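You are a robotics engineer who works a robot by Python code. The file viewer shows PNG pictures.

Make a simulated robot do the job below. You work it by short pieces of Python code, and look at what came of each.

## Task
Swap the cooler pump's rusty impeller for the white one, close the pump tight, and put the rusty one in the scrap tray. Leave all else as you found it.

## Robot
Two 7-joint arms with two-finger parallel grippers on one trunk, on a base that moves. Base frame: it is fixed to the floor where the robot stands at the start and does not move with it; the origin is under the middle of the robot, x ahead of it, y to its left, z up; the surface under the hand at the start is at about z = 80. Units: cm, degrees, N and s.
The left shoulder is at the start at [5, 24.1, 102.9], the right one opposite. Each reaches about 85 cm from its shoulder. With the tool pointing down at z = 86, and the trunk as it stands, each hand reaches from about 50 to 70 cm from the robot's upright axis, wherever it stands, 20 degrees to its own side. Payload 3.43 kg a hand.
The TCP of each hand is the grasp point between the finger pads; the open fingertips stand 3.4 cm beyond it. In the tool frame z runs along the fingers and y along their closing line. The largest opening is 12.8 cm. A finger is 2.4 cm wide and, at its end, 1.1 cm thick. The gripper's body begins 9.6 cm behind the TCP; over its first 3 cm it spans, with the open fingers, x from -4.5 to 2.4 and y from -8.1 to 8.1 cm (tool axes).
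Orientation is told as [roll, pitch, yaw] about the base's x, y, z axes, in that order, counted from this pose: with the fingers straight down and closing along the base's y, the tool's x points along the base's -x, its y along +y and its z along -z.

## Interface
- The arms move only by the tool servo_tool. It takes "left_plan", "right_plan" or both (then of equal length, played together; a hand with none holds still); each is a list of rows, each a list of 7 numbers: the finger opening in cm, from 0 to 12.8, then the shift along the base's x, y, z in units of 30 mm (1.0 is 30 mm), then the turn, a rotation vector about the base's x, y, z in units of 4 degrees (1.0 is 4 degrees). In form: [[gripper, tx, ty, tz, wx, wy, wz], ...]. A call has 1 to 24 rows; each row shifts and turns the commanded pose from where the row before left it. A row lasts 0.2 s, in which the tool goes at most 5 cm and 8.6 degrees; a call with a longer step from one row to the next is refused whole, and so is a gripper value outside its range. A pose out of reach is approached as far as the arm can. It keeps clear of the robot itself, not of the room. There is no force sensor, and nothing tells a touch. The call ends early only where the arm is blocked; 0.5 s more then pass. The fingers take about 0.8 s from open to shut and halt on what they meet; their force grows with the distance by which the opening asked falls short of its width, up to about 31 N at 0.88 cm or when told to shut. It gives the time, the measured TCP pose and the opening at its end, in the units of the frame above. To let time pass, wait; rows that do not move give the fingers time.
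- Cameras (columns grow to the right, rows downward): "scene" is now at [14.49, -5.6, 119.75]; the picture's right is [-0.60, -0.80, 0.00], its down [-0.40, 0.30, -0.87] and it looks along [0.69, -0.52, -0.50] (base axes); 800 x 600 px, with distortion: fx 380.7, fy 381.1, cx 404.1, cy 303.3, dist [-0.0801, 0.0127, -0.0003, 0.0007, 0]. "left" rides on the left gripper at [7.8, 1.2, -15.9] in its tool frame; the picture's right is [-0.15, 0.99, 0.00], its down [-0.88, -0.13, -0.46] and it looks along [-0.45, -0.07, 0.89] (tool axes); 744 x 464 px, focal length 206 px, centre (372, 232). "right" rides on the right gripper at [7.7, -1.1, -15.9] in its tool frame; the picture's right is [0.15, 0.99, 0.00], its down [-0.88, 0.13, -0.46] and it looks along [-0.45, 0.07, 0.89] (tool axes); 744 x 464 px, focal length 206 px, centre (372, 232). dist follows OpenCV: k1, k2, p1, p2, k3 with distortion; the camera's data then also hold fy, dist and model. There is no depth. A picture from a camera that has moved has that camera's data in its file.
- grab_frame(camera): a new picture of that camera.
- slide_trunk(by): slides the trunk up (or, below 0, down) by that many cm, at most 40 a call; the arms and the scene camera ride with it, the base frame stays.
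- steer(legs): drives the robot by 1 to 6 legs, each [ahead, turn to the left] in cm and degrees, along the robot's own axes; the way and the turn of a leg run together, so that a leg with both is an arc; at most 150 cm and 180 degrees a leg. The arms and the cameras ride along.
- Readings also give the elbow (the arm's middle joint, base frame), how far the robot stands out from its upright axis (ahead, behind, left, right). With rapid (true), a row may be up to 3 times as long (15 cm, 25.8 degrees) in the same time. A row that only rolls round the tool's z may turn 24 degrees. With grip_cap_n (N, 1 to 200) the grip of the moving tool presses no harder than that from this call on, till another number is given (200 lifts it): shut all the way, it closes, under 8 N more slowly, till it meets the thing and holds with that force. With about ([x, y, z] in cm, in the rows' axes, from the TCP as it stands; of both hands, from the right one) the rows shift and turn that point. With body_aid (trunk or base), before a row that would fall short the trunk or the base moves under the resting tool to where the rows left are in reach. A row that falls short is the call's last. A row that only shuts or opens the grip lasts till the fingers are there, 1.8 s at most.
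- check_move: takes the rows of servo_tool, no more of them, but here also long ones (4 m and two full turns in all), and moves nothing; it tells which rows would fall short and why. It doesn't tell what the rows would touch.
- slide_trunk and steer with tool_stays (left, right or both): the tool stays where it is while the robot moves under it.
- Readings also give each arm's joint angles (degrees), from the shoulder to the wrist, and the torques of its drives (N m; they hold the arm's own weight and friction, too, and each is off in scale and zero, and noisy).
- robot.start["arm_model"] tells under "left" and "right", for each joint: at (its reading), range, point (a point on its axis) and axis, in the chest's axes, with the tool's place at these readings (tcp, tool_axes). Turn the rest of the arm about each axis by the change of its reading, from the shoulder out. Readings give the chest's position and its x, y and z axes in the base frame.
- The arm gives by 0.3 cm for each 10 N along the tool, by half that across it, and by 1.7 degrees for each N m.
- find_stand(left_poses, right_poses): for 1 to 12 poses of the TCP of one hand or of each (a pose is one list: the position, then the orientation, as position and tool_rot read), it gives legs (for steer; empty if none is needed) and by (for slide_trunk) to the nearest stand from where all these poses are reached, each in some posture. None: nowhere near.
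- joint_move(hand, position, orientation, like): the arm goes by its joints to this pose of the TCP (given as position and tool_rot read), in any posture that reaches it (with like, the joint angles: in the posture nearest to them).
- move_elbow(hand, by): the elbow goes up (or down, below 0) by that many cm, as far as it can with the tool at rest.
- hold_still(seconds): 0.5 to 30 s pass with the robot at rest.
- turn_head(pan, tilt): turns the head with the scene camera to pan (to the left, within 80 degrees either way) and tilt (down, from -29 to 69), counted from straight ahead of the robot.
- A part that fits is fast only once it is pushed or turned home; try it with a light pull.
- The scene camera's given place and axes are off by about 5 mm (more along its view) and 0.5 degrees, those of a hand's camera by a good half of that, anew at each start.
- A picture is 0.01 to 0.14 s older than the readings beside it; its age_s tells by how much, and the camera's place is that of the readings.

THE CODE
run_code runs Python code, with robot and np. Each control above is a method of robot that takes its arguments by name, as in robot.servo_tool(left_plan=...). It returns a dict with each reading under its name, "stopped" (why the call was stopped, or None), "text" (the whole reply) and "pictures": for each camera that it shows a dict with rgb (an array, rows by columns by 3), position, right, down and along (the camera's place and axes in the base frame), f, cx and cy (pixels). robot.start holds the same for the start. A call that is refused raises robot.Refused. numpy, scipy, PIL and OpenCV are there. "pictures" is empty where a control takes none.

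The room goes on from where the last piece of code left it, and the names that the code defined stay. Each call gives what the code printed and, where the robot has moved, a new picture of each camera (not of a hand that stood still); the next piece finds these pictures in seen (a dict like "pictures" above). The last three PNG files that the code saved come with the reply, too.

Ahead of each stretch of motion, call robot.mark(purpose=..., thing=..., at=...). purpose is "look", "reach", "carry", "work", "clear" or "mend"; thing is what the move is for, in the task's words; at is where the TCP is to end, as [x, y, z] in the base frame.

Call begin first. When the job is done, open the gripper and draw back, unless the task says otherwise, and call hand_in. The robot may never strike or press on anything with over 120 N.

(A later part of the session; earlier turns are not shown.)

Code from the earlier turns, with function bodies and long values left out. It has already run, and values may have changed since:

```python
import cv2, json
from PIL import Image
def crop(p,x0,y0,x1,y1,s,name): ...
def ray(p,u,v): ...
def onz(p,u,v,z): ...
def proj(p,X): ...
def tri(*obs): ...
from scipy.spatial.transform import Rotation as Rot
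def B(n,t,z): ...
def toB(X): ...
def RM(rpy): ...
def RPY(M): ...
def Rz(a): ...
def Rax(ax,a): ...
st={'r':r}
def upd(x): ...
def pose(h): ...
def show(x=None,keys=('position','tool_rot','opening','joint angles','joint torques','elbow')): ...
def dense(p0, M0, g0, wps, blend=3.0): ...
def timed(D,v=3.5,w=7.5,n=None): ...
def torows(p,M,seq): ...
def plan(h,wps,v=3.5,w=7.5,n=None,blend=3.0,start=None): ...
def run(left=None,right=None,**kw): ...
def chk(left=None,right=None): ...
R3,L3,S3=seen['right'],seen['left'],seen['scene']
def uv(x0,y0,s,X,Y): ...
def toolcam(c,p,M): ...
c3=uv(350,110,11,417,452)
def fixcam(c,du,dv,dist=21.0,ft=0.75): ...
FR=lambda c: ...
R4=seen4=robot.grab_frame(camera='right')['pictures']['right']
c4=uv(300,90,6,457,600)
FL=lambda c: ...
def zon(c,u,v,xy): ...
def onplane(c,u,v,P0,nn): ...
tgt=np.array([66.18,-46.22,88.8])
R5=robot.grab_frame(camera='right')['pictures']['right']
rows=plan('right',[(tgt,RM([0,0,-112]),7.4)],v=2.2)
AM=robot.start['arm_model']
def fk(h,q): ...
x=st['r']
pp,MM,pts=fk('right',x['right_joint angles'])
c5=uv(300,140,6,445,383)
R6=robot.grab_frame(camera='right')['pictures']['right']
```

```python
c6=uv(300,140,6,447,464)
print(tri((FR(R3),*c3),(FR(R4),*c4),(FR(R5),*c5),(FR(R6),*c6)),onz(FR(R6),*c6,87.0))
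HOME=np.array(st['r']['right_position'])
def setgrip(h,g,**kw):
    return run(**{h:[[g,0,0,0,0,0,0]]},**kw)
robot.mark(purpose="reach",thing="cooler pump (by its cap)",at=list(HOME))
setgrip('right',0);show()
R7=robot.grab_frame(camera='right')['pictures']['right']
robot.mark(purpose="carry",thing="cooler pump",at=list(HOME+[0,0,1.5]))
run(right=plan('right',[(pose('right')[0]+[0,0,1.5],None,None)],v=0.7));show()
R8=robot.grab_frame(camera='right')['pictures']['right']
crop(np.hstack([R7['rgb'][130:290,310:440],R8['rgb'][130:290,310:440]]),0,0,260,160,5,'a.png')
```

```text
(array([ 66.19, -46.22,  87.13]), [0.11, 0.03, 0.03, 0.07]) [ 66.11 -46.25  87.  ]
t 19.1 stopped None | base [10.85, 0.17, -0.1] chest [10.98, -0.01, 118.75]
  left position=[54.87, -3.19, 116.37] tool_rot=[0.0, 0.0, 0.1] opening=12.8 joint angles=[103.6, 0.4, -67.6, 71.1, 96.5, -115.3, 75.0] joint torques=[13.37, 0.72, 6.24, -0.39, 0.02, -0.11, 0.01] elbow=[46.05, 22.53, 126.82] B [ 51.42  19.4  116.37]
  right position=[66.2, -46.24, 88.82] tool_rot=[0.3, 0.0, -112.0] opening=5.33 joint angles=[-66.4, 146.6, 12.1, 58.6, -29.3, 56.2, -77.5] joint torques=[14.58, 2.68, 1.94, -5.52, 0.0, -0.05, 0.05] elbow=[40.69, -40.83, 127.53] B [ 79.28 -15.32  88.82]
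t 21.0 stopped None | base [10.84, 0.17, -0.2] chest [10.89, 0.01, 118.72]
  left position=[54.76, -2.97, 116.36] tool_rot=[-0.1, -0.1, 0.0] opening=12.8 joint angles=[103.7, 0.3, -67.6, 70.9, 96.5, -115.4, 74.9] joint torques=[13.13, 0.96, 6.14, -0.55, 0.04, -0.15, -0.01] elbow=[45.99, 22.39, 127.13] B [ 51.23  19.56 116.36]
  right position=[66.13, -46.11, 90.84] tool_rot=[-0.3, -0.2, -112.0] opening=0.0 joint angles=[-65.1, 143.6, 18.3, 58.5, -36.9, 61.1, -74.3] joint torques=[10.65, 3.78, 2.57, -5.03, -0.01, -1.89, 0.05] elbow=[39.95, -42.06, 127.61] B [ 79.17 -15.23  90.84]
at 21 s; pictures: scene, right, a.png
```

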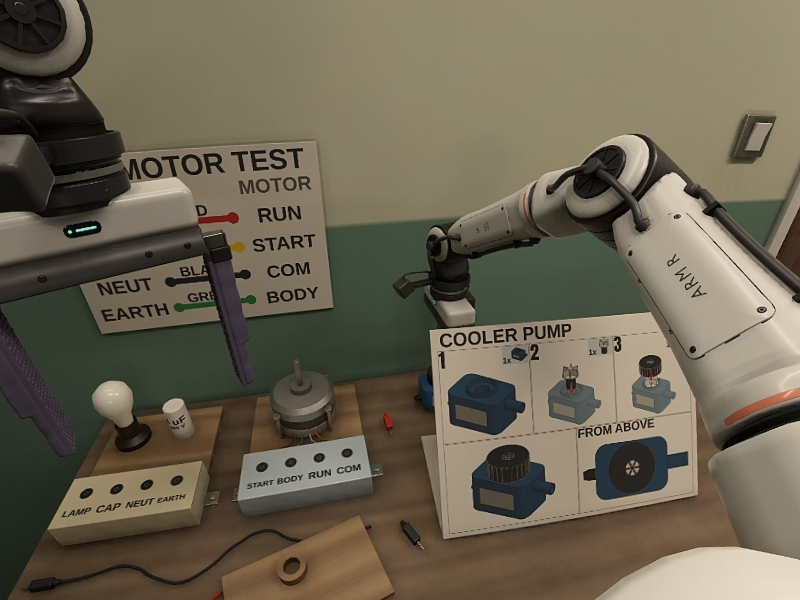

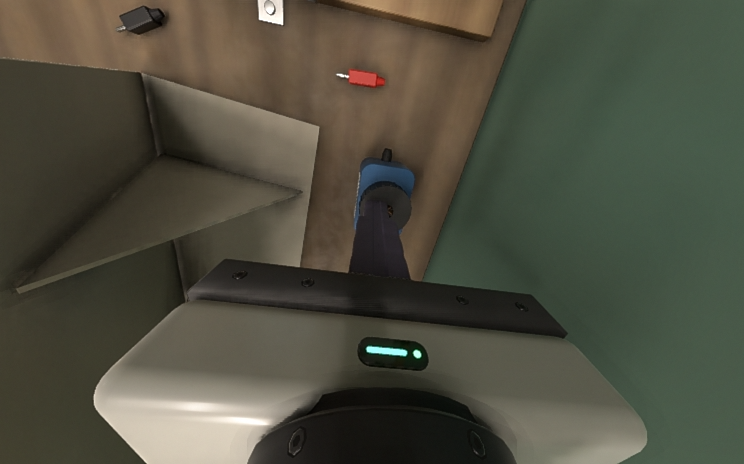

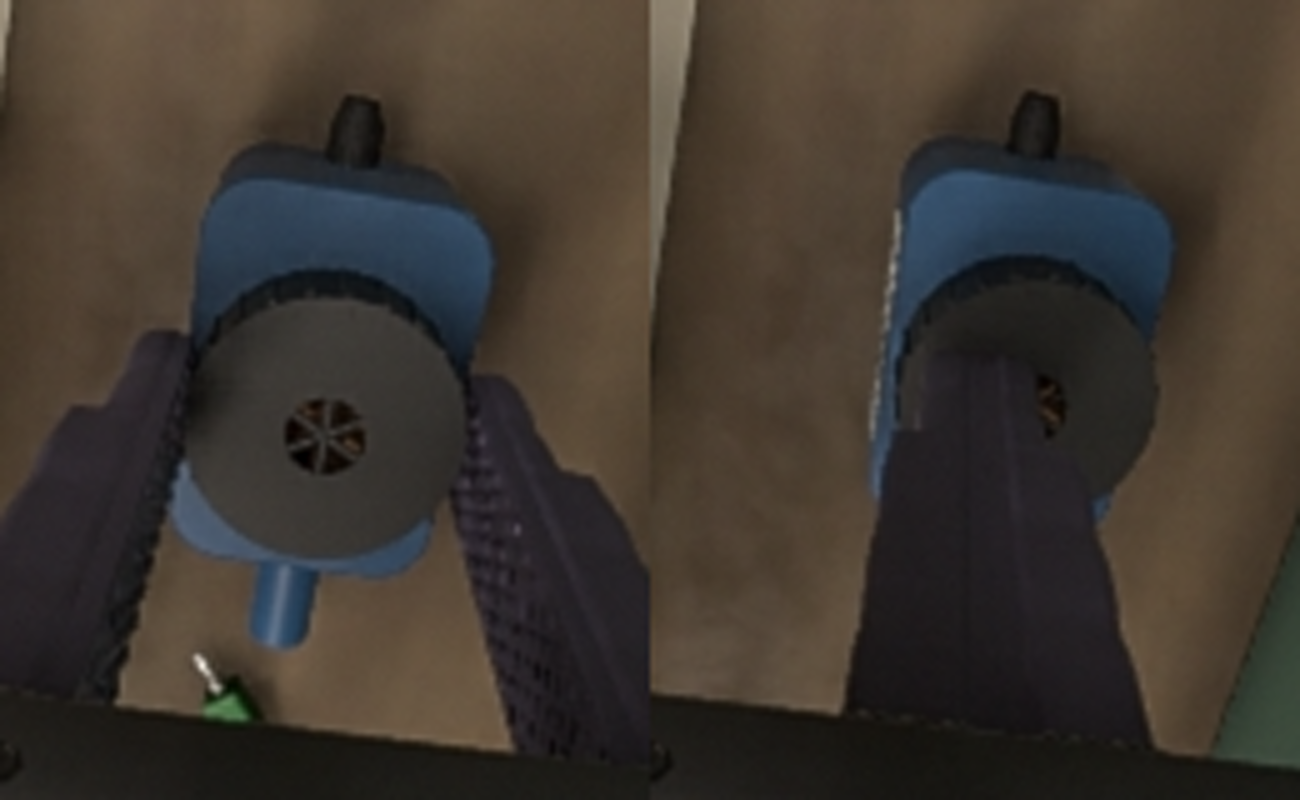

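```python
print(st['r']['text'])
L6=seen['left']
g=robot.grab_frame(camera='left');L8=g['pictures']['left'];S8=seen['scene']
crop(np.hstack([L6['rgb'][205:285,160:250],L8['rgb'][205:285,160:250]]),0,0,180,80,8,'a.png')
crop(np.hstack([S3['rgb'][360:440,400:450],S8['rgb'][345:425,400:450]]),0,0,100,80,12,'b.png')
R8b=robot.grab_frame(camera='right')['pictures']['right']
crop(R8b,330,135,440,265,8,'c.png')
for nm,c,gl,red in(('R7',R7,uv(310,130,5,357,97),None),('R8',R8,uv(310,130,5,1040-650,92),None)):
    print(nm,onz(FR(c),*gl,81.8))
print(onz(FR(R6),363,74.5,81),onz(FR(R8),366,79,81),onz(FR(R6),311.5,127,80.3),onz(FR(R8),318.5,127,80.3))
```

```text
time_s: 21.0
left_position: [54.76, -2.97, 116.36]
left_tool_rot: [-0.1, -0.1, 0.0]
left_opening: 12.8
left_joint angles: [103.7, 0.3, -67.6, 70.9, 96.5, -115.4, 74.9]
left_joint torques: [13.13, 0.96, 6.14, -0.55, 0.04, -0.15, -0.01]
left_elbow: [45.99, 22.39, 127.13]
right_position: [66.13, -46.11, 90.84]
right_tool_rot: [-0.3, -0.2, -112.0]
right_opening: 0.0
right_joint angles: [-65.1, 143.6, 18.3, 58.5, -36.9, 61.1, -74.3]
right_joint torques: [10.65, 3.78, 2.57, -5.03, -0.01, -1.89, 0.05]
right_elbow: [39.95, -42.06, 127.61]
right joints allow a turn about the tool's z of: [250.0, -100.0]
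trunk travel left (down, up): [-36.0, 4.1]
robot x, y, heading: [10.84, 0.17, -0.2]
stands out: [62.1, 28.0, 30.0, 50.8]
chest position: [10.89, 0.01, 118.72]
chest axes: [[1.0, -0.001, 0.0016], [0.001, 1.0, -0.001], [-0.0016, 0.001, 1.0]]
head pan, tilt: [-36.8, 29.9]
R7 [ 68.07 -41.15  81.8 ]
R8 [ 68.88 -41.33  81.8 ]
[ 67.85 -34.5   81.  ] [ 68.06 -34.44  81.  ] [ 61.43 -37.43  80.3 ] [ 61.65 -37.37  80.3 ]
at 21 s; pictures: a.png, b.png, c.png
```

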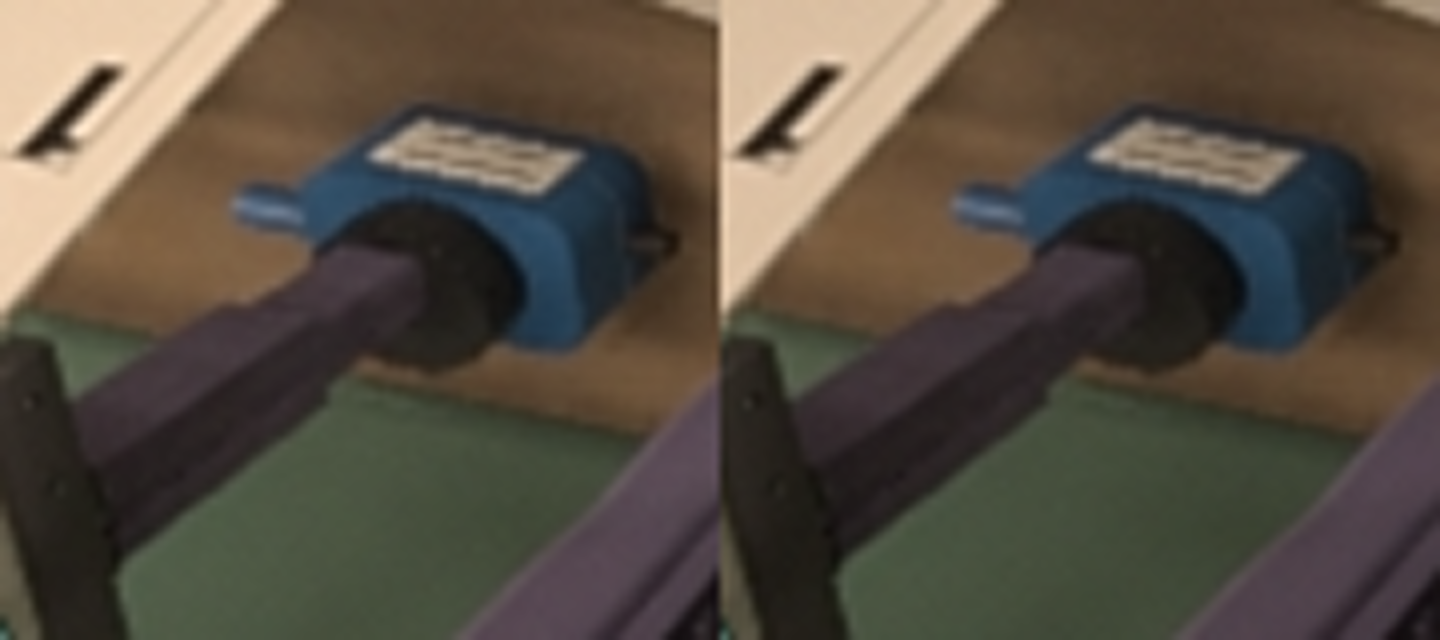

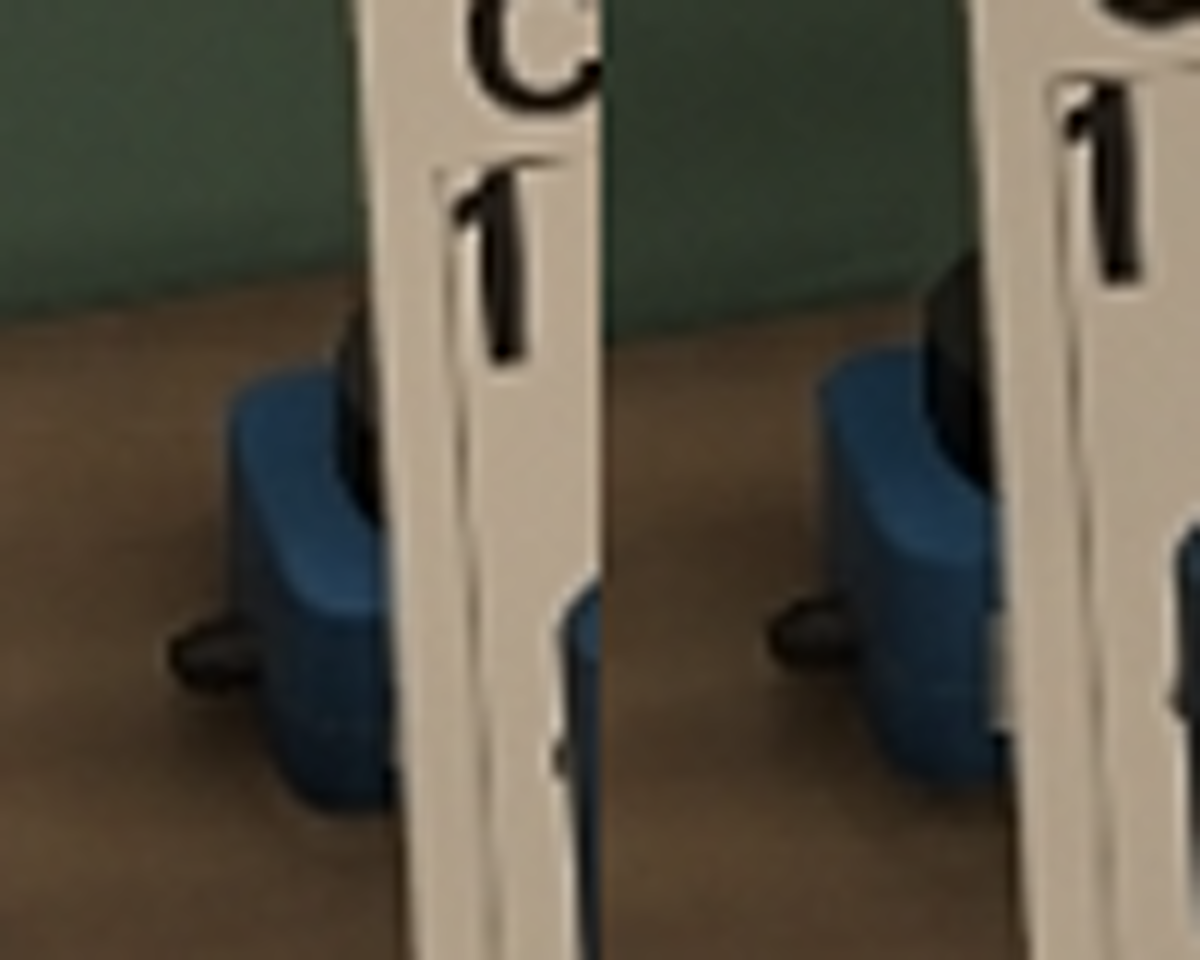

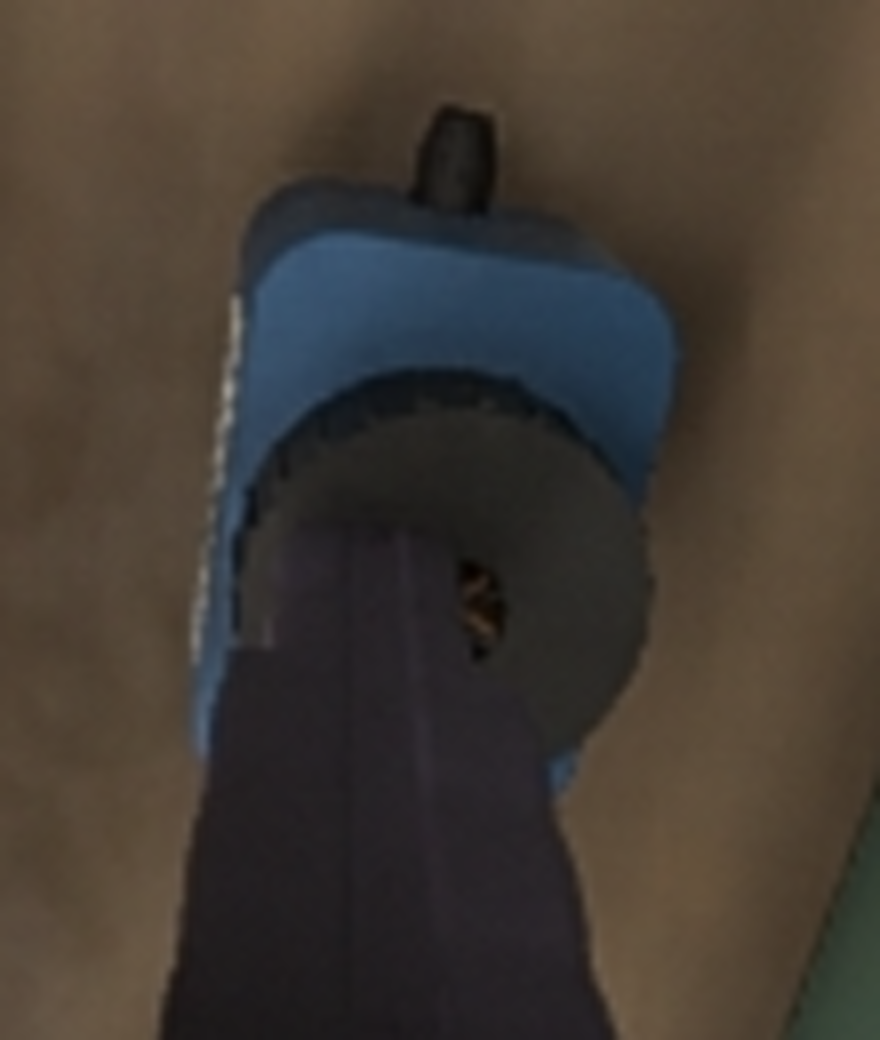

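```python
def ortho(c,cx,cy,z,half=10,res=40,rot=-24):
    # picture of the plane z, bench-aligned: up = toward wall, left = left
    n=int(2*half*res);g=(np.arange(n)+0.5)/res-half
    a=np.radians(rot);e1=np.array([np.cos(a),np.sin(a),0]);e2=np.array([-np.sin(a),np.cos(a),0])
    X=np.array([cx,cy,z])[None,None]-g[:,None,None]*e1-g[None,:,None]*e2
    q=proj(c,X.reshape(-1,3)).reshape(n,n,2).astype(np.float32)-(0 if 'dist' in c else 0.5)
    return cv2.remap(np.ascontiguousarray(c['rgb']),q[...,0],q[...,1],cv2.INTER_CUBIC)
def gridon(im,res=40,step=1):
    im=im.copy();o=im.copy()
    for k in range(0,im.shape[0],int(res*step)):
        col=(255,255,0) if abs(k-im.shape[0]//2)<2 else (255,255,255)
        cv2.line(o,(k,0),(k,im.shape[0]),col,1);cv2.line(o,(0,k),(im.shape[1],k),col,1)
    return cv2.addWeighted(im,0.7,o,0.3,0)
def save(name,ims): Image.fromarray(np.hstack(ims)).save(name)
save('a.png',[gridon(ortho(FL(c),66.5,-42,80.3,12,30),30,2) for c in(L3,L8)])
save('b.png',[gridon(ortho(FR(c),66.5,-42,80.3,12,30),30,2) for c in(R5,R8b)])
save('c.png',[gridon(ortho(c,66.5,-42,80.3,12,30),30,2) for c in(S3,S8)])
```

```text
at 21 s; pictures: a.png, b.png, c.png
```

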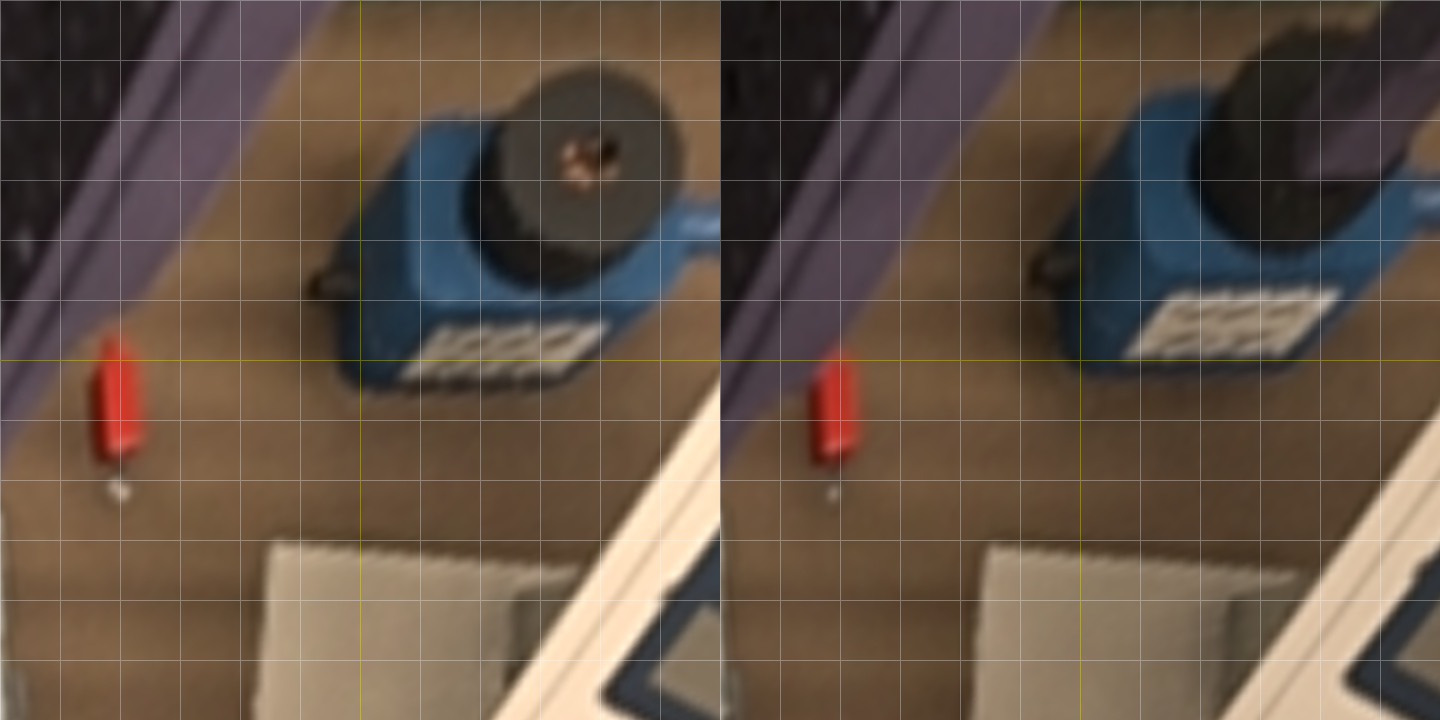

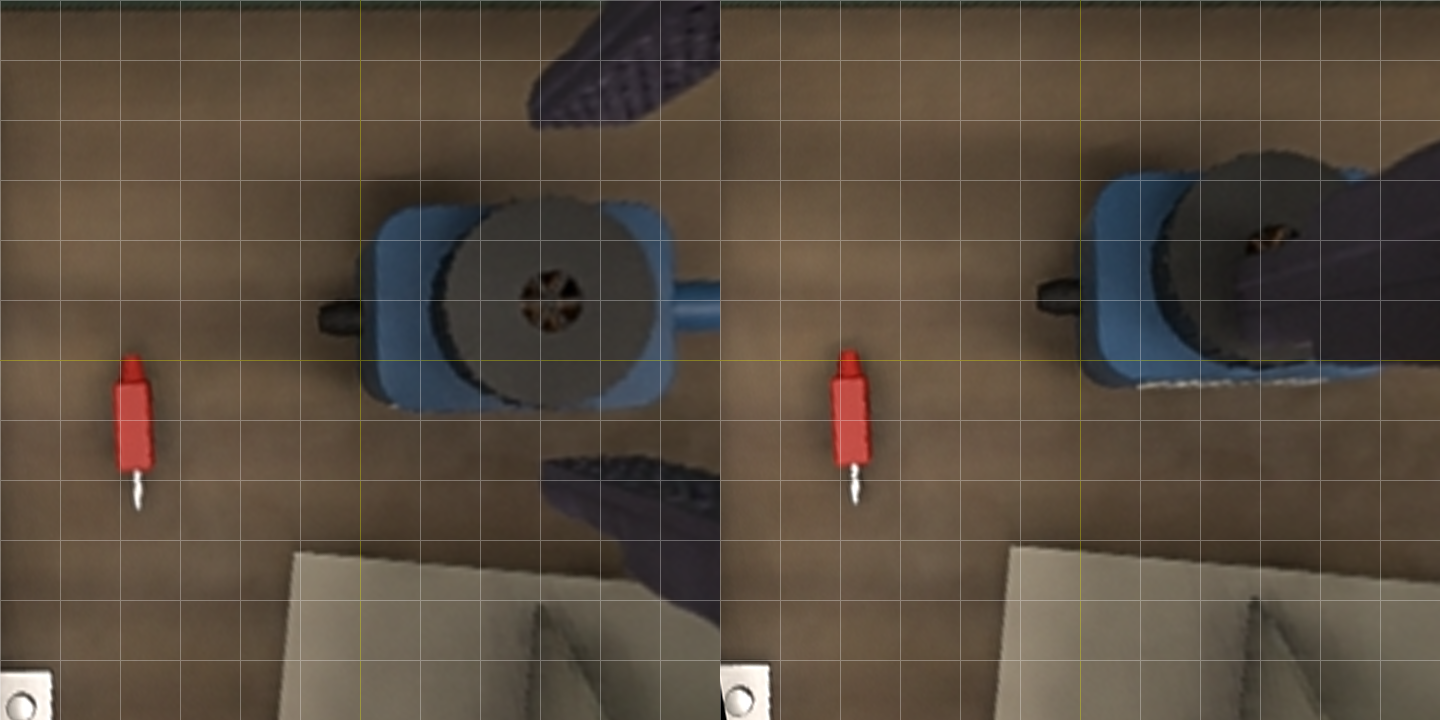

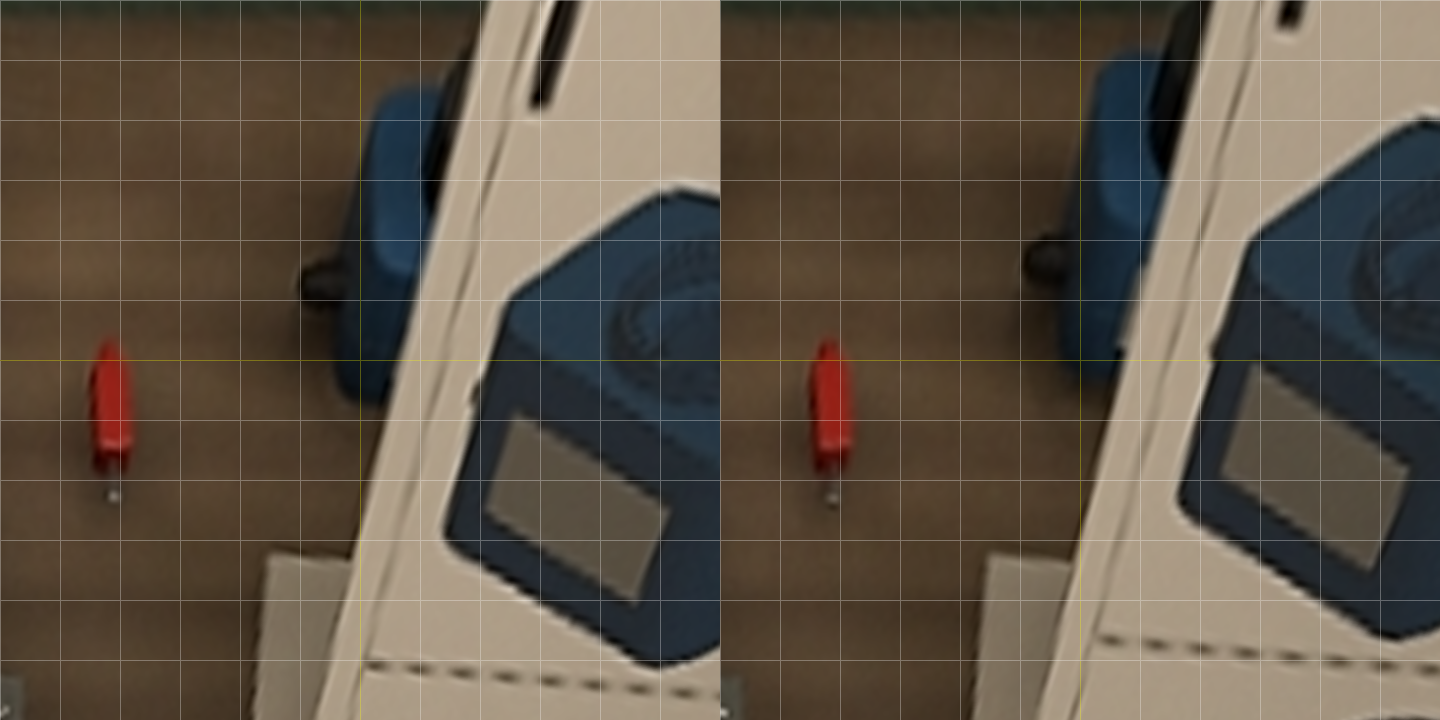

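```python
p,M=pose('right')
robot.mark(purpose="mend",thing="cooler pump (let it settle after the slip)",at=list(p+[0.3,0,0.9]))
rows=[[0,0,0,0.2/3,0,0,0]]*4+[[8.2,0.1/3,-0.05/3,0.3/3,0,0,0],[8.2,0.2/3,-0.05/3,0.2/3,0,0,0],[8.2,0,0,0,0,0,0],[8.2,0,0,0,0,0,0]]
run(right=rows);show()
R9=robot.grab_frame(camera='right')['pictures']['right']
save('a.png',[gridon(ortho(FR(c),66.5,-44,84.9,10,35),35,1) for c in(R5,R9)])
```

```text
t 22.7 stopped None | base [10.85, 0.17, -0.1] chest [11.0, 0.02, 118.78]
  left position=[54.89, -3.31, 116.38] tool_rot=[0.0, 0.0, 0.1] opening=12.8 joint angles=[103.8, 0.3, -67.5, 70.9, 96.5, -115.4, 74.9] joint torques=[13.04, 0.87, 6.11, -0.33, 0.02, -0.11, 0.0] elbow=[45.99, 22.39, 127.13] B [ 51.49  19.3  116.38]
  right position=[66.67, -46.39, 91.65] tool_rot=[0.1, 0.0, -111.9] opening=8.22 joint angles=[-64.4, 143.7, 18.3, 58.0, -36.8, 61.6, -74.4] joint torques=[14.35, 3.61, 2.27, -4.36, -0.02, -0.04, 0.12] elbow=[39.4, -41.88, 127.79] B [ 79.77 -15.26  91.65]
at 23 s; pictures: scene, right, a.png
```

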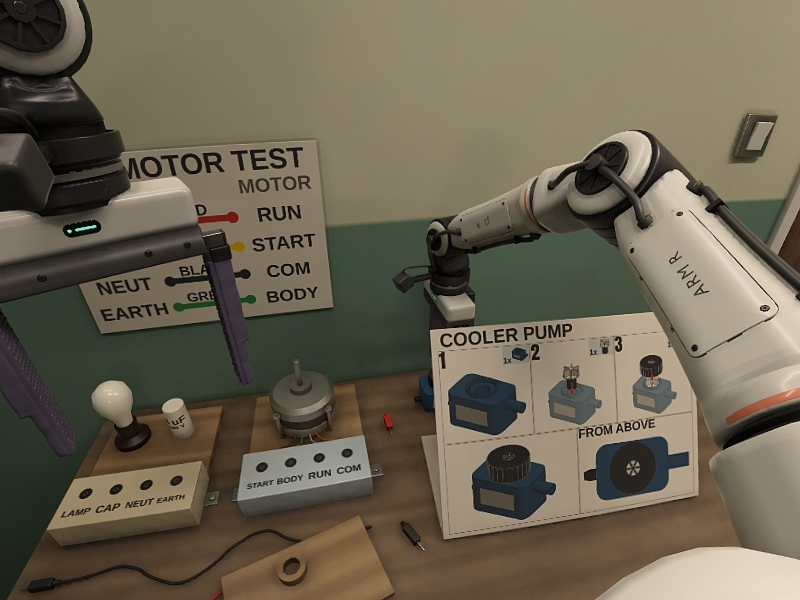

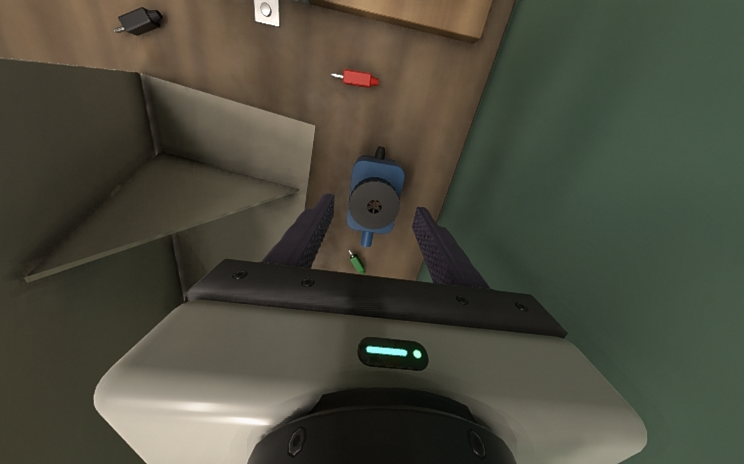

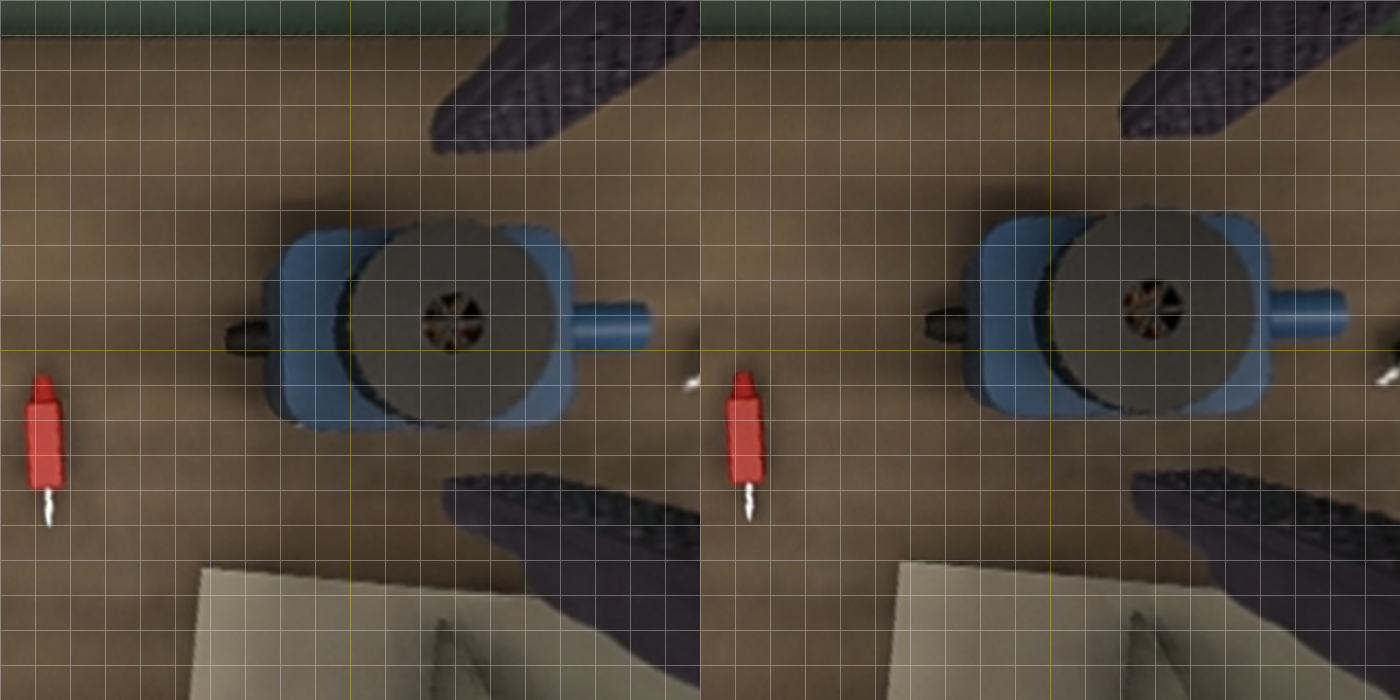

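```python
print(onz(FR(R9),374.3,206.7,87.05))
p,M=pose('right')
robot.mark(purpose="mend",thing="cooler pump (deeper grip on its body)",at=list(p+[0,0,-6.4]))
upd(robot.slide_trunk(by=-6.4));show()
R10=robot.grab_frame(camera='right')['pictures']['right']
crop(R10,300,140,450,290,6,'a.png')
```

```text
[ 66.53 -46.35  87.05]
t 24.1 stopped None | base [10.85, 0.17, -0.1] chest [10.94, -0.01, 112.65]
  left position=[54.85, -3.11, 110.13] tool_rot=[0.0, 0.0, 0.0] opening=12.8 joint angles=[103.4, 0.5, -67.7, 71.4, 96.4, -115.2, 75.0] joint torques=[13.04, 1.1, 5.89, -0.09, -0.08, -0.03, 0.05] elbow=[46.24, 22.59, 120.55] B [ 51.37  19.47 110.13]
  right position=[66.58, -46.22, 85.21] tool_rot=[0.1, 0.0, -111.9] opening=8.22 joint angles=[-64.8, 143.6, 18.5, 57.9, -37.0, 61.3, -74.4] joint torques=[14.06, 3.54, 2.64, -4.95, 0.06, -0.04, 0.03] elbow=[39.95, -42.14, 121.65] B [ 79.62 -15.14  85.21]
at 24 s; pictures: scene, right, left, a.png
```

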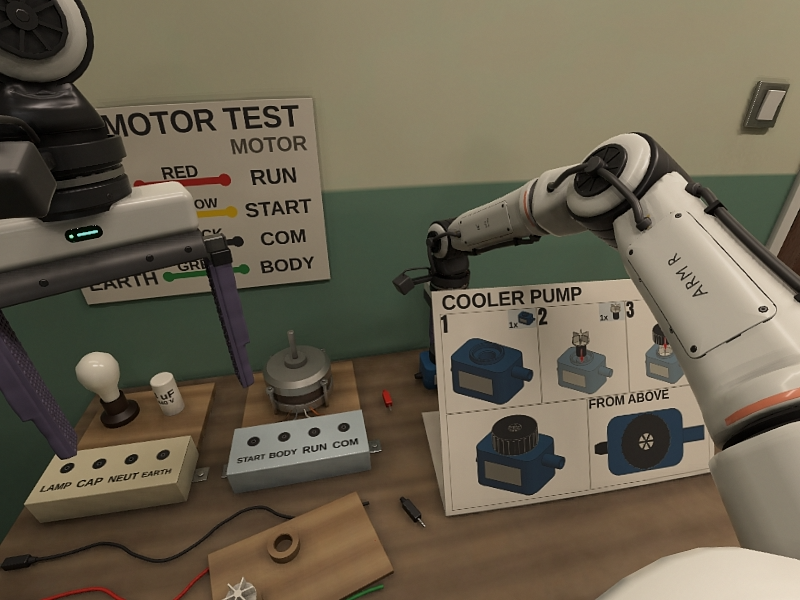

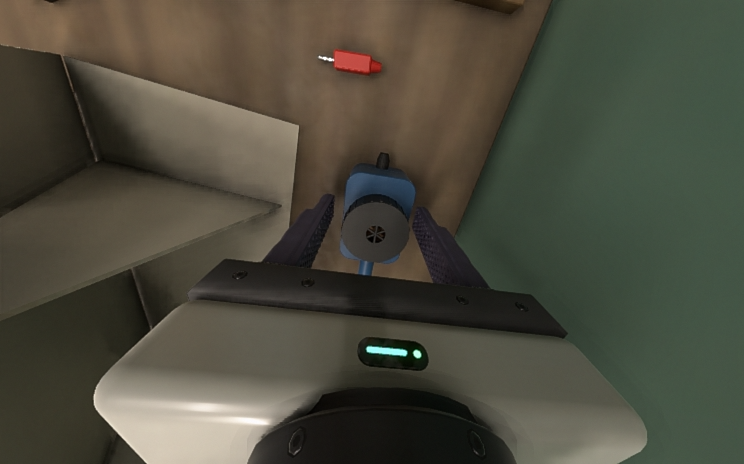

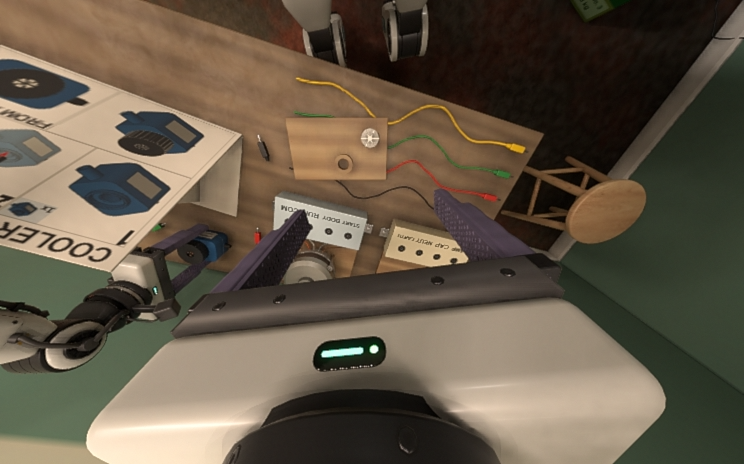

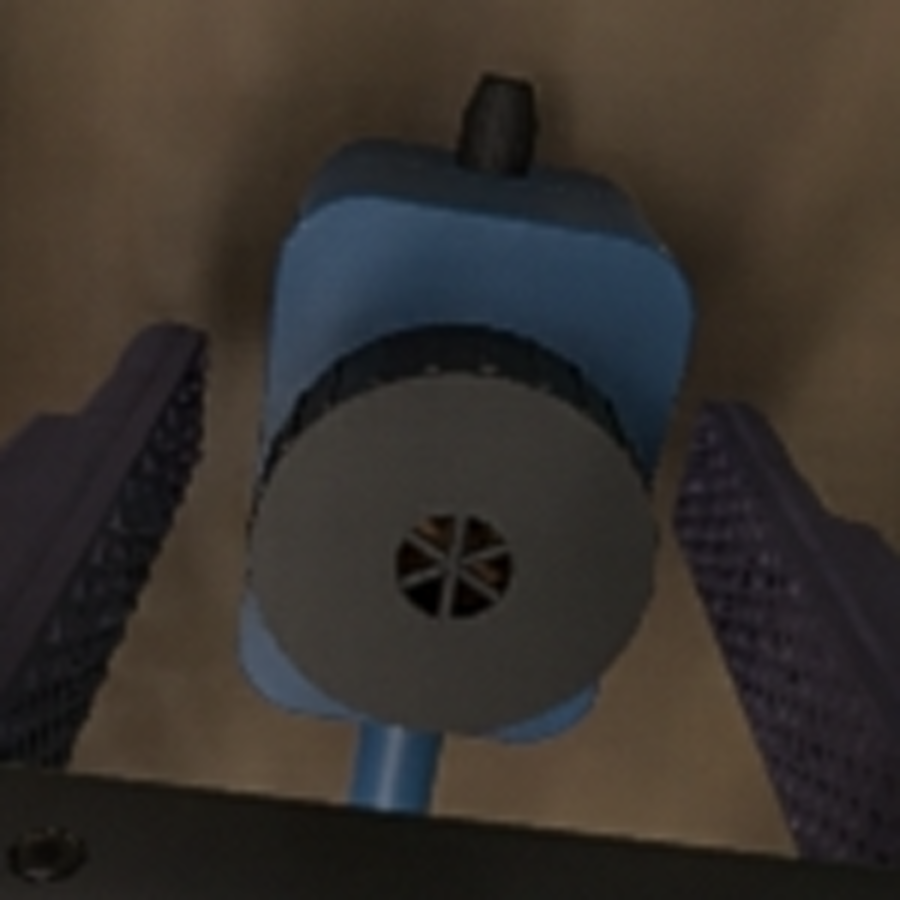

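```python
robot.mark(purpose="reach",thing="cooler pump",at=list(pose('right')[0]))
setgrip('right',0);show()
HOME=pose('right')[0].copy()
R11=robot.grab_frame(camera='right')['pictures']['right']
robot.mark(purpose="carry",thing="cooler pump",at=list(HOME+[0,0,2]))
run(right=plan('right',[(HOME+[0,0,2],None,None)],v=0.6));show()
R12=robot.grab_frame(camera='right')['pictures']['right']
crop(np.hstack([R11['rgb'][130:290,310:440],R12['rgb'][130:290,310:440]]),0,0,260,160,5,'a.png')
```

```text
t 25.3 stopped None | base [10.85, 0.17, -0.1] chest [10.96, -0.02, 112.64]
  left position=[54.92, -3.05, 109.93] tool_rot=[0.0, 0.0, 0.1] opening=12.8 joint angles=[103.4, 0.5, -67.7, 71.4, 96.4, -115.1, 75.0] joint torques=[13.28, 0.7, 6.27, -0.35, 0.02, -0.13, 0.0] elbow=[46.24, 22.59, 120.55] B [ 51.41  19.55 109.93]
  right position=[66.58, -46.21, 85.19] tool_rot=[0.1, 0.0, -111.9] opening=5.78 joint angles=[-64.8, 143.6, 18.5, 58.0, -37.0, 61.3, -74.4] joint torques=[14.63, 3.45, 2.38, -4.38, -0.09, -0.19, 0.11] elbow=[39.77, -41.99, 121.55] B [ 79.62 -15.13  85.19]
t 26.8 stopped None | base [10.85, 0.17, -0.1] chest [10.99, 0.0, 112.56]
  left position=[54.94, -3.09, 109.92] tool_rot=[0.0, 0.0, 0.1] opening=12.8 joint angles=[103.5, 0.5, -67.7, 71.3, 96.4, -115.2, 75.0] joint torques=[13.17, 0.77, 6.21, -0.2, 0.02, -0.13, -0.01] elbow=[46.24, 22.59, 120.55] B [ 51.45  19.52 109.92]
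  right position=[66.62, -46.33, 87.21] tool_rot=[0.1, 0.0, -111.9] opening=5.78 joint angles=[-62.6, 142.6, 20.4, 58.2, -39.5, 64.2, -73.4] joint torques=[15.74, 4.39, 3.51, -5.77, 0.1, 0.13, 0.02] elbow=[38.78, -42.44, 122.6] B [ 79.7  -15.23  87.21]
at 27 s; pictures: scene, right, a.png
```

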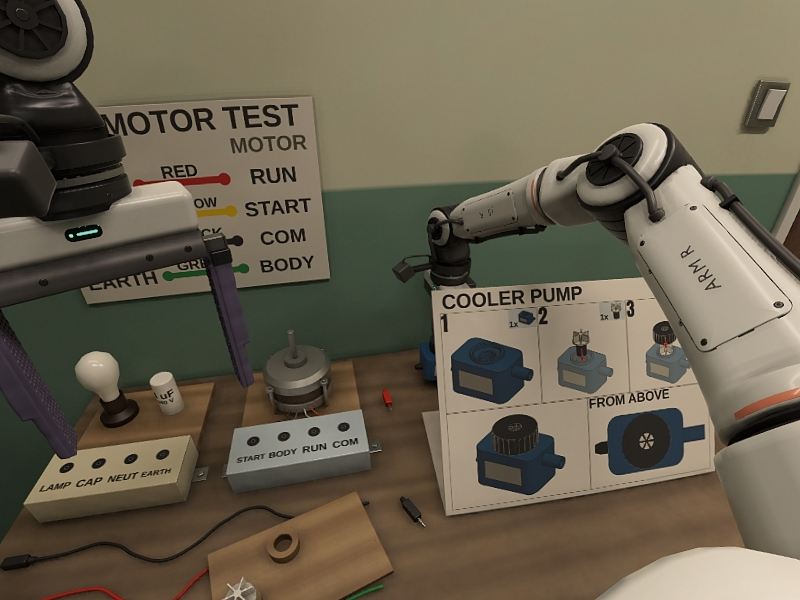

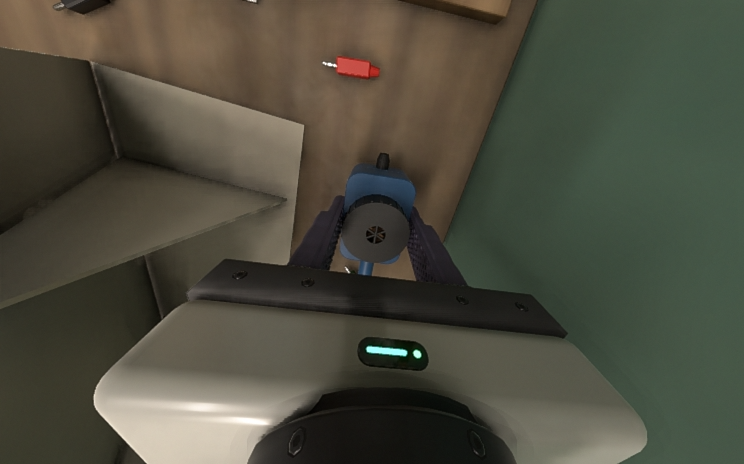

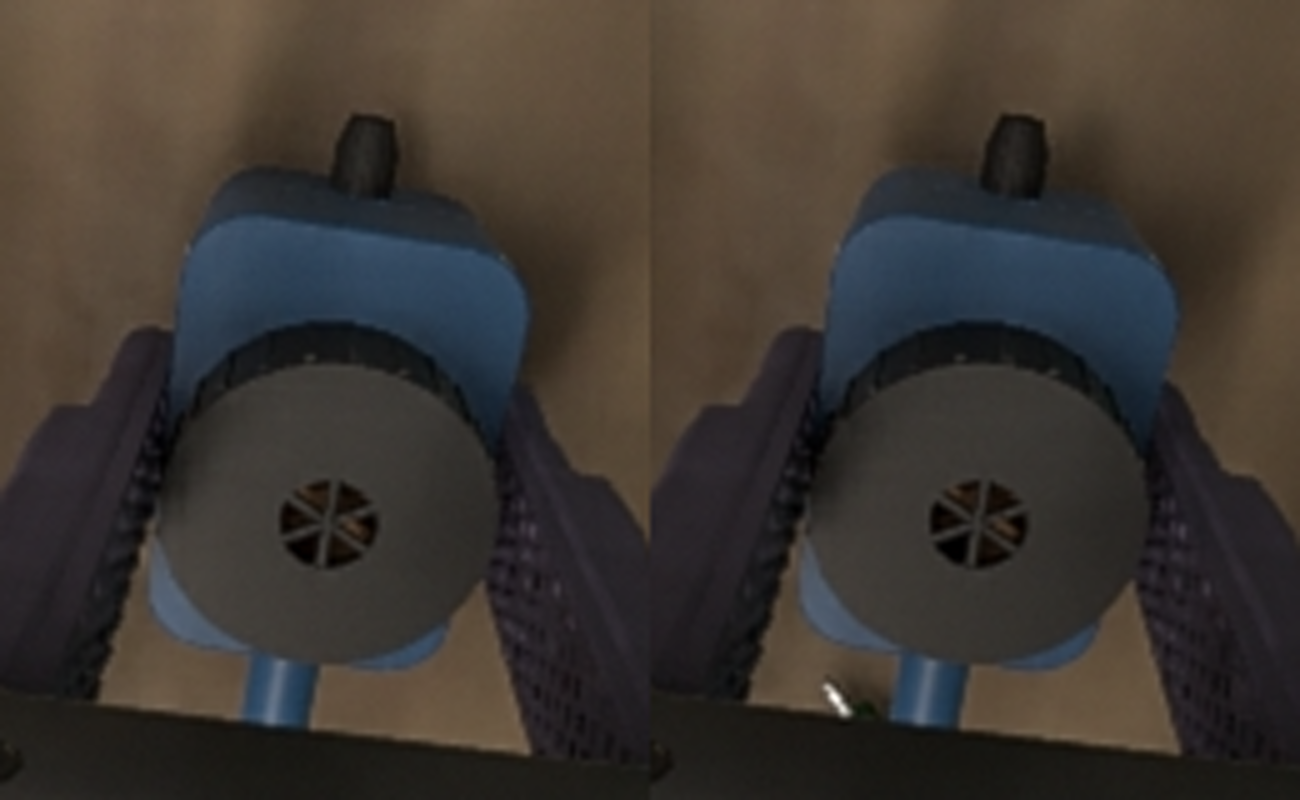

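```python
from scipy.optimize import least_squares
def ik(h,p,M,chest,q0,heading=0,w0=0.02):
    Rb=Rz(heading);pl=Rb.T@(np.array(p)-chest);Ml=Rb.T@M
    lo,hi=np.array(AM[h]['range']).T
    def f(q):
        a,b,_=fk(h,q)
        return np.r_[a-pl,np.degrees(Rot.from_matrix(b@Ml.T).as_rotvec())*0.5,w0*(q-q0)*0.1]
    s=least_squares(f,np.clip(q0,lo+1,hi-1),bounds=(lo,hi),xtol=1e-5,ftol=1e-6)
    q=s.x;e=np.linalg.norm(s.fun[:6]);pts=fk(h,q)[2]@Rb.T+chest
    return q,e,float(np.minimum(q-lo,hi-q).min()),pts
def side(az,tilt=20):
    # fingers point along azimuth az, tilt below level, camera on top
    z=Rz(az)@np.array([np.cos(np.radians(tilt)),0,-np.sin(np.radians(tilt))])
    x=Rz(az)@np.array([np.sin(np.radians(tilt)),0,np.cos(np.radians(tilt))])
    return np.c_[x,np.cross(z,x),z]
ch=np.array([0,0,110.])
W=B(43.5,-6,0);print(W)
qn=np.array([70,55,-60,100,0,90,0.])
rng=np.random.default_rng(0)
for nm,p,yaw in(('W',W+[0,0,88],-200),('white',[48.7,-2.4,89],-200),('ring',[51.5,-8.2,89],-200),('Whigh',W+[0,0,103],-200)):
    for q0 in(np.array([-30,125,20,100,-50,80,0.]),np.array([90,55,-60,100,-60,90,0.]),np.array([90,55,60,100,-60,90,0.]),np.array([120,45,-110,100,-50,80,0.])):
        q,e,m,pts=ik('right',p,RM([0,0,yaw]),ch,q0);print(nm,q.round(0),round(e,2),round(m),pts[3])
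for az in(-69,-80):
  ql=np.array(st['r']['left_joint angles'])
  for q0 in(ql,np.array([50,20,-40,80,60,-40,-60.]),np.array([50,20,-40,80,0,0,60.]),np.array([50,20,-40,80,90,-40,150.])):
    q,e,m,pts=ik('left',W+[0,0,83]-1.5*Rz(az)[:,0],side(az),ch,q0);print('L',az,q.round(0),round(e,2),round(m),pts[3],pts[5])
```

```text
[ 37.3  -23.17   0.  ]
W [-35. 147.  24. 124. -59.  49.  72.] 0.0 0 [ 21.59 -40.31 130.67]
W [ 82.  58. -77. 124. -90.  97.  85.] 0.0 18 [ 22.99 -49.35 107.86]
W [-40. 140.  32. 124. -66.  56.  77.] 0.0 7 [ 21.83 -43.32 127.69]
W [ 124.   53. -127.  124.  -77.   72.   83.] 0.0 20 [ 22.33 -47.77 120.27]
white [-66. 147.  67. 106. -74.  65.  87.] 9.56 0 [ 29.98 -39.45 120.28]
white [ 91.  13. -87.  81. -89.  93.  88.] 0.0 22 [ 35.6  -29.41 110.88]
white [-66. 147.  67. 106. -74.  65.  87.] 9.56 0 [ 29.98 -39.45 120.28]
white [ 119.    5. -127.   81.  -52.   65.   78.] 0.0 20 [ 32.69 -25.13 124.05]
ring [-66. 147.  65.  99. -72.  68.  79.] 6.79 0 [ 30.   -39.49 120.19]
ring [ 91.  20. -86.  80. -90.  94.  80.] 0.0 21 [ 34.74 -33.07 110.46]
ring [  70.   13.  -54.   80. -117.  115.   75.] 0.0 0 [ 34.12 -29.68 100.73]
ring [ 117.   12. -128.   80.  -56.   68.   72.] 0.0 19 [ 32.73 -29.26 123.02]
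Whigh [-16. 147.  28. 115. -39.  71.  59.] 0.0 0 [ 13.99 -40.21 135.01]
Whigh [106.  54. -76. 115. -70. 110.  86.] 0.0 5 [ 24.09 -47.93 115.8 ]
Whigh [-19. 142.  34. 115. -43.  74.  63.] 0.0 5 [ 14.94 -42.15 133.26]
Whigh [ 145.   49. -124.  115.  -55.   87.   74.] 0.0 23 [ 18.27 -46.45 127.04]
L -69 [ -0. -14. -40. 107.  27. -55. 143.] 0.0 9 [ 6.28 15.59 80.16] [28.82 -1.07 91.06]
L -69 [  57.   12.  -96.  107.    1.  -33. -120.] 0.0 35 [30.7  28.87 93.22] [28.83 -1.06 91.07]
L -69 [ -3. -16. -38. 107.  27. -57. 139.] 0.0 7 [ 5.15 14.23 80.55] [28.81 -1.07 91.06]
L -69 [ 14.   0. -54. 107.  27. -46. 167.] 0.0 5 [13.86 22.68 80.27] [28.82 -1.06 91.06]
L -80 [ 13.  -5. -43. 102.  46. -56. 142.] 0.0 18 [13.34 20.03 80.36] [33.19  0.15 91.06]
L -80 [  67.   13. -102.  102.   10.  -15. -122.] 0.0 36 [33.1  29.43 97.89] [33.2   0.15 91.07]
L -80 [ 12.  -6. -42. 102.  45. -57. 141.] 0.0 17 [12.93 19.6  80.31] [33.19  0.15 91.06]
L -80 [ 28.   7. -60. 102.  50. -41. 159.] 0.0 13 [20.42 26.18 83.12] [33.19  0.15 91.06]
at 27 s; pictures: none, as the robot has not moved
```

```python
AZ=-72.0
ch=np.array([0,0,112.6])
qs,e,m,_=ik('right',B(42,-19.6,114),RM([0,0,-112]),ch,np.array([-10,135,25,110,-45,85,-100.]));print(qs.round(0),e,m)
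for z,q0 in((97,np.array([100,55,-90,120,-80,95,-45.])),(100,np.array([110,55,-100,120,-70,95,-45.]))):
    qe,e,m,_=ik('right',W+[0,0,z],RM([0,0,AZ]),ch,q0);print(qe.round(0),e,m)
    for s in np.linspace(0,1,7):
        a,b,pts=fk('right',qs+(qe-qs)*s);print('  ',toB(a+ch),RPY(b).round(0),'elbow',pts[3]+ch)
p,M=pose('right')
rows=plan('right',[(B(79.3,-15.2,106),None,None),(B(75,-15.2,115),None,None),(B(52,-15.2,115),None,None)],v=3.3,blend=4);print(len(rows));chk(right=rows)
q=p.copy();o=[]
for r_ in rows: q=q+np.array(r_[1:4])*3;o.append(toB(q)[[0,2]])
print(np.array(o).T)
```

```text
[ 13. 147.   2. 112. -32.  85. -55.] 0.0005497603169883683 0.00011619350536307138
[102.  58. -88. 122. -78.  97. -43.] 5.268794297432215e-05 18.16338483500745
   [ 42.  -19.6 114. ] [  -0.    0. -112.] elbow [  0.94 -40.95 138.39]
   [ 42.26 -25.14 110.96] [  -1.   10. -118.] elbow [ -2.94 -47.43 131.54]
   [ 42.51 -25.72 105.74] [  -5.   18. -118.] elbow [ -2.81 -52.12 123.54]
   [ 42.96 -21.97 100.97] [  -8.   23. -112.] elbow [  1.31 -54.7  116.63]
   [ 43.15 -16.01  98.01] [  -7.   22. -100.] elbow [  8.27 -55.01 112.68]
   [ 43.06 -10.17  96.82] [ -3.  15. -85.] elbow [ 16.15 -53.11 112.71]
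   [43.5 -6.  97. ] [ -0.   0. -72.] elbow [ 22.84 -49.23 116.61]
[115.  57. -97. 120. -71.  95. -45.] 3.276860763906969e-05 19.648988756987634
   [ 42.  -19.6 114. ] [  -0.    0. -112.] elbow [  0.94 -40.95 138.39]
   [ 42.2  -25.12 111.39] [  -1.   12. -119.] elbow [ -3.56 -47.52 131.15]
   [ 42.51 -25.25 106.51] [  -5.   22. -119.] elbow [ -3.42 -52.24 122.76]
   [ 43.01 -20.85 102.33] [  -7.   28. -111.] elbow [  1.2  -54.76 115.96]
   [ 43.06 -14.53 100.09] [ -6.  27. -98.] elbow [  8.66 -54.96 112.9 ]
   [42.81 -9.01 99.44] [ -3.  17. -83.] elbow [ 16.47 -52.92 114.48]
   [ 43.5  -6.  100. ] [ -0.   0. -72.] elbow [ 22.13 -48.91 120.16]
18
every row is in reach
[[ 79.68  79.63  79.56  79.5   79.43  79.32  78.79  77.74  76.36  74.15
   71.14  68.    64.86  61.73  58.59  55.45  53.1   52.  ]
 [ 88.31  90.66  93.8   96.93 100.07 103.21 106.3  109.25 112.07 114.25
  115.   115.   115.   115.   115.   115.   115.   115.  ]]
at 27 s; pictures: scene
```

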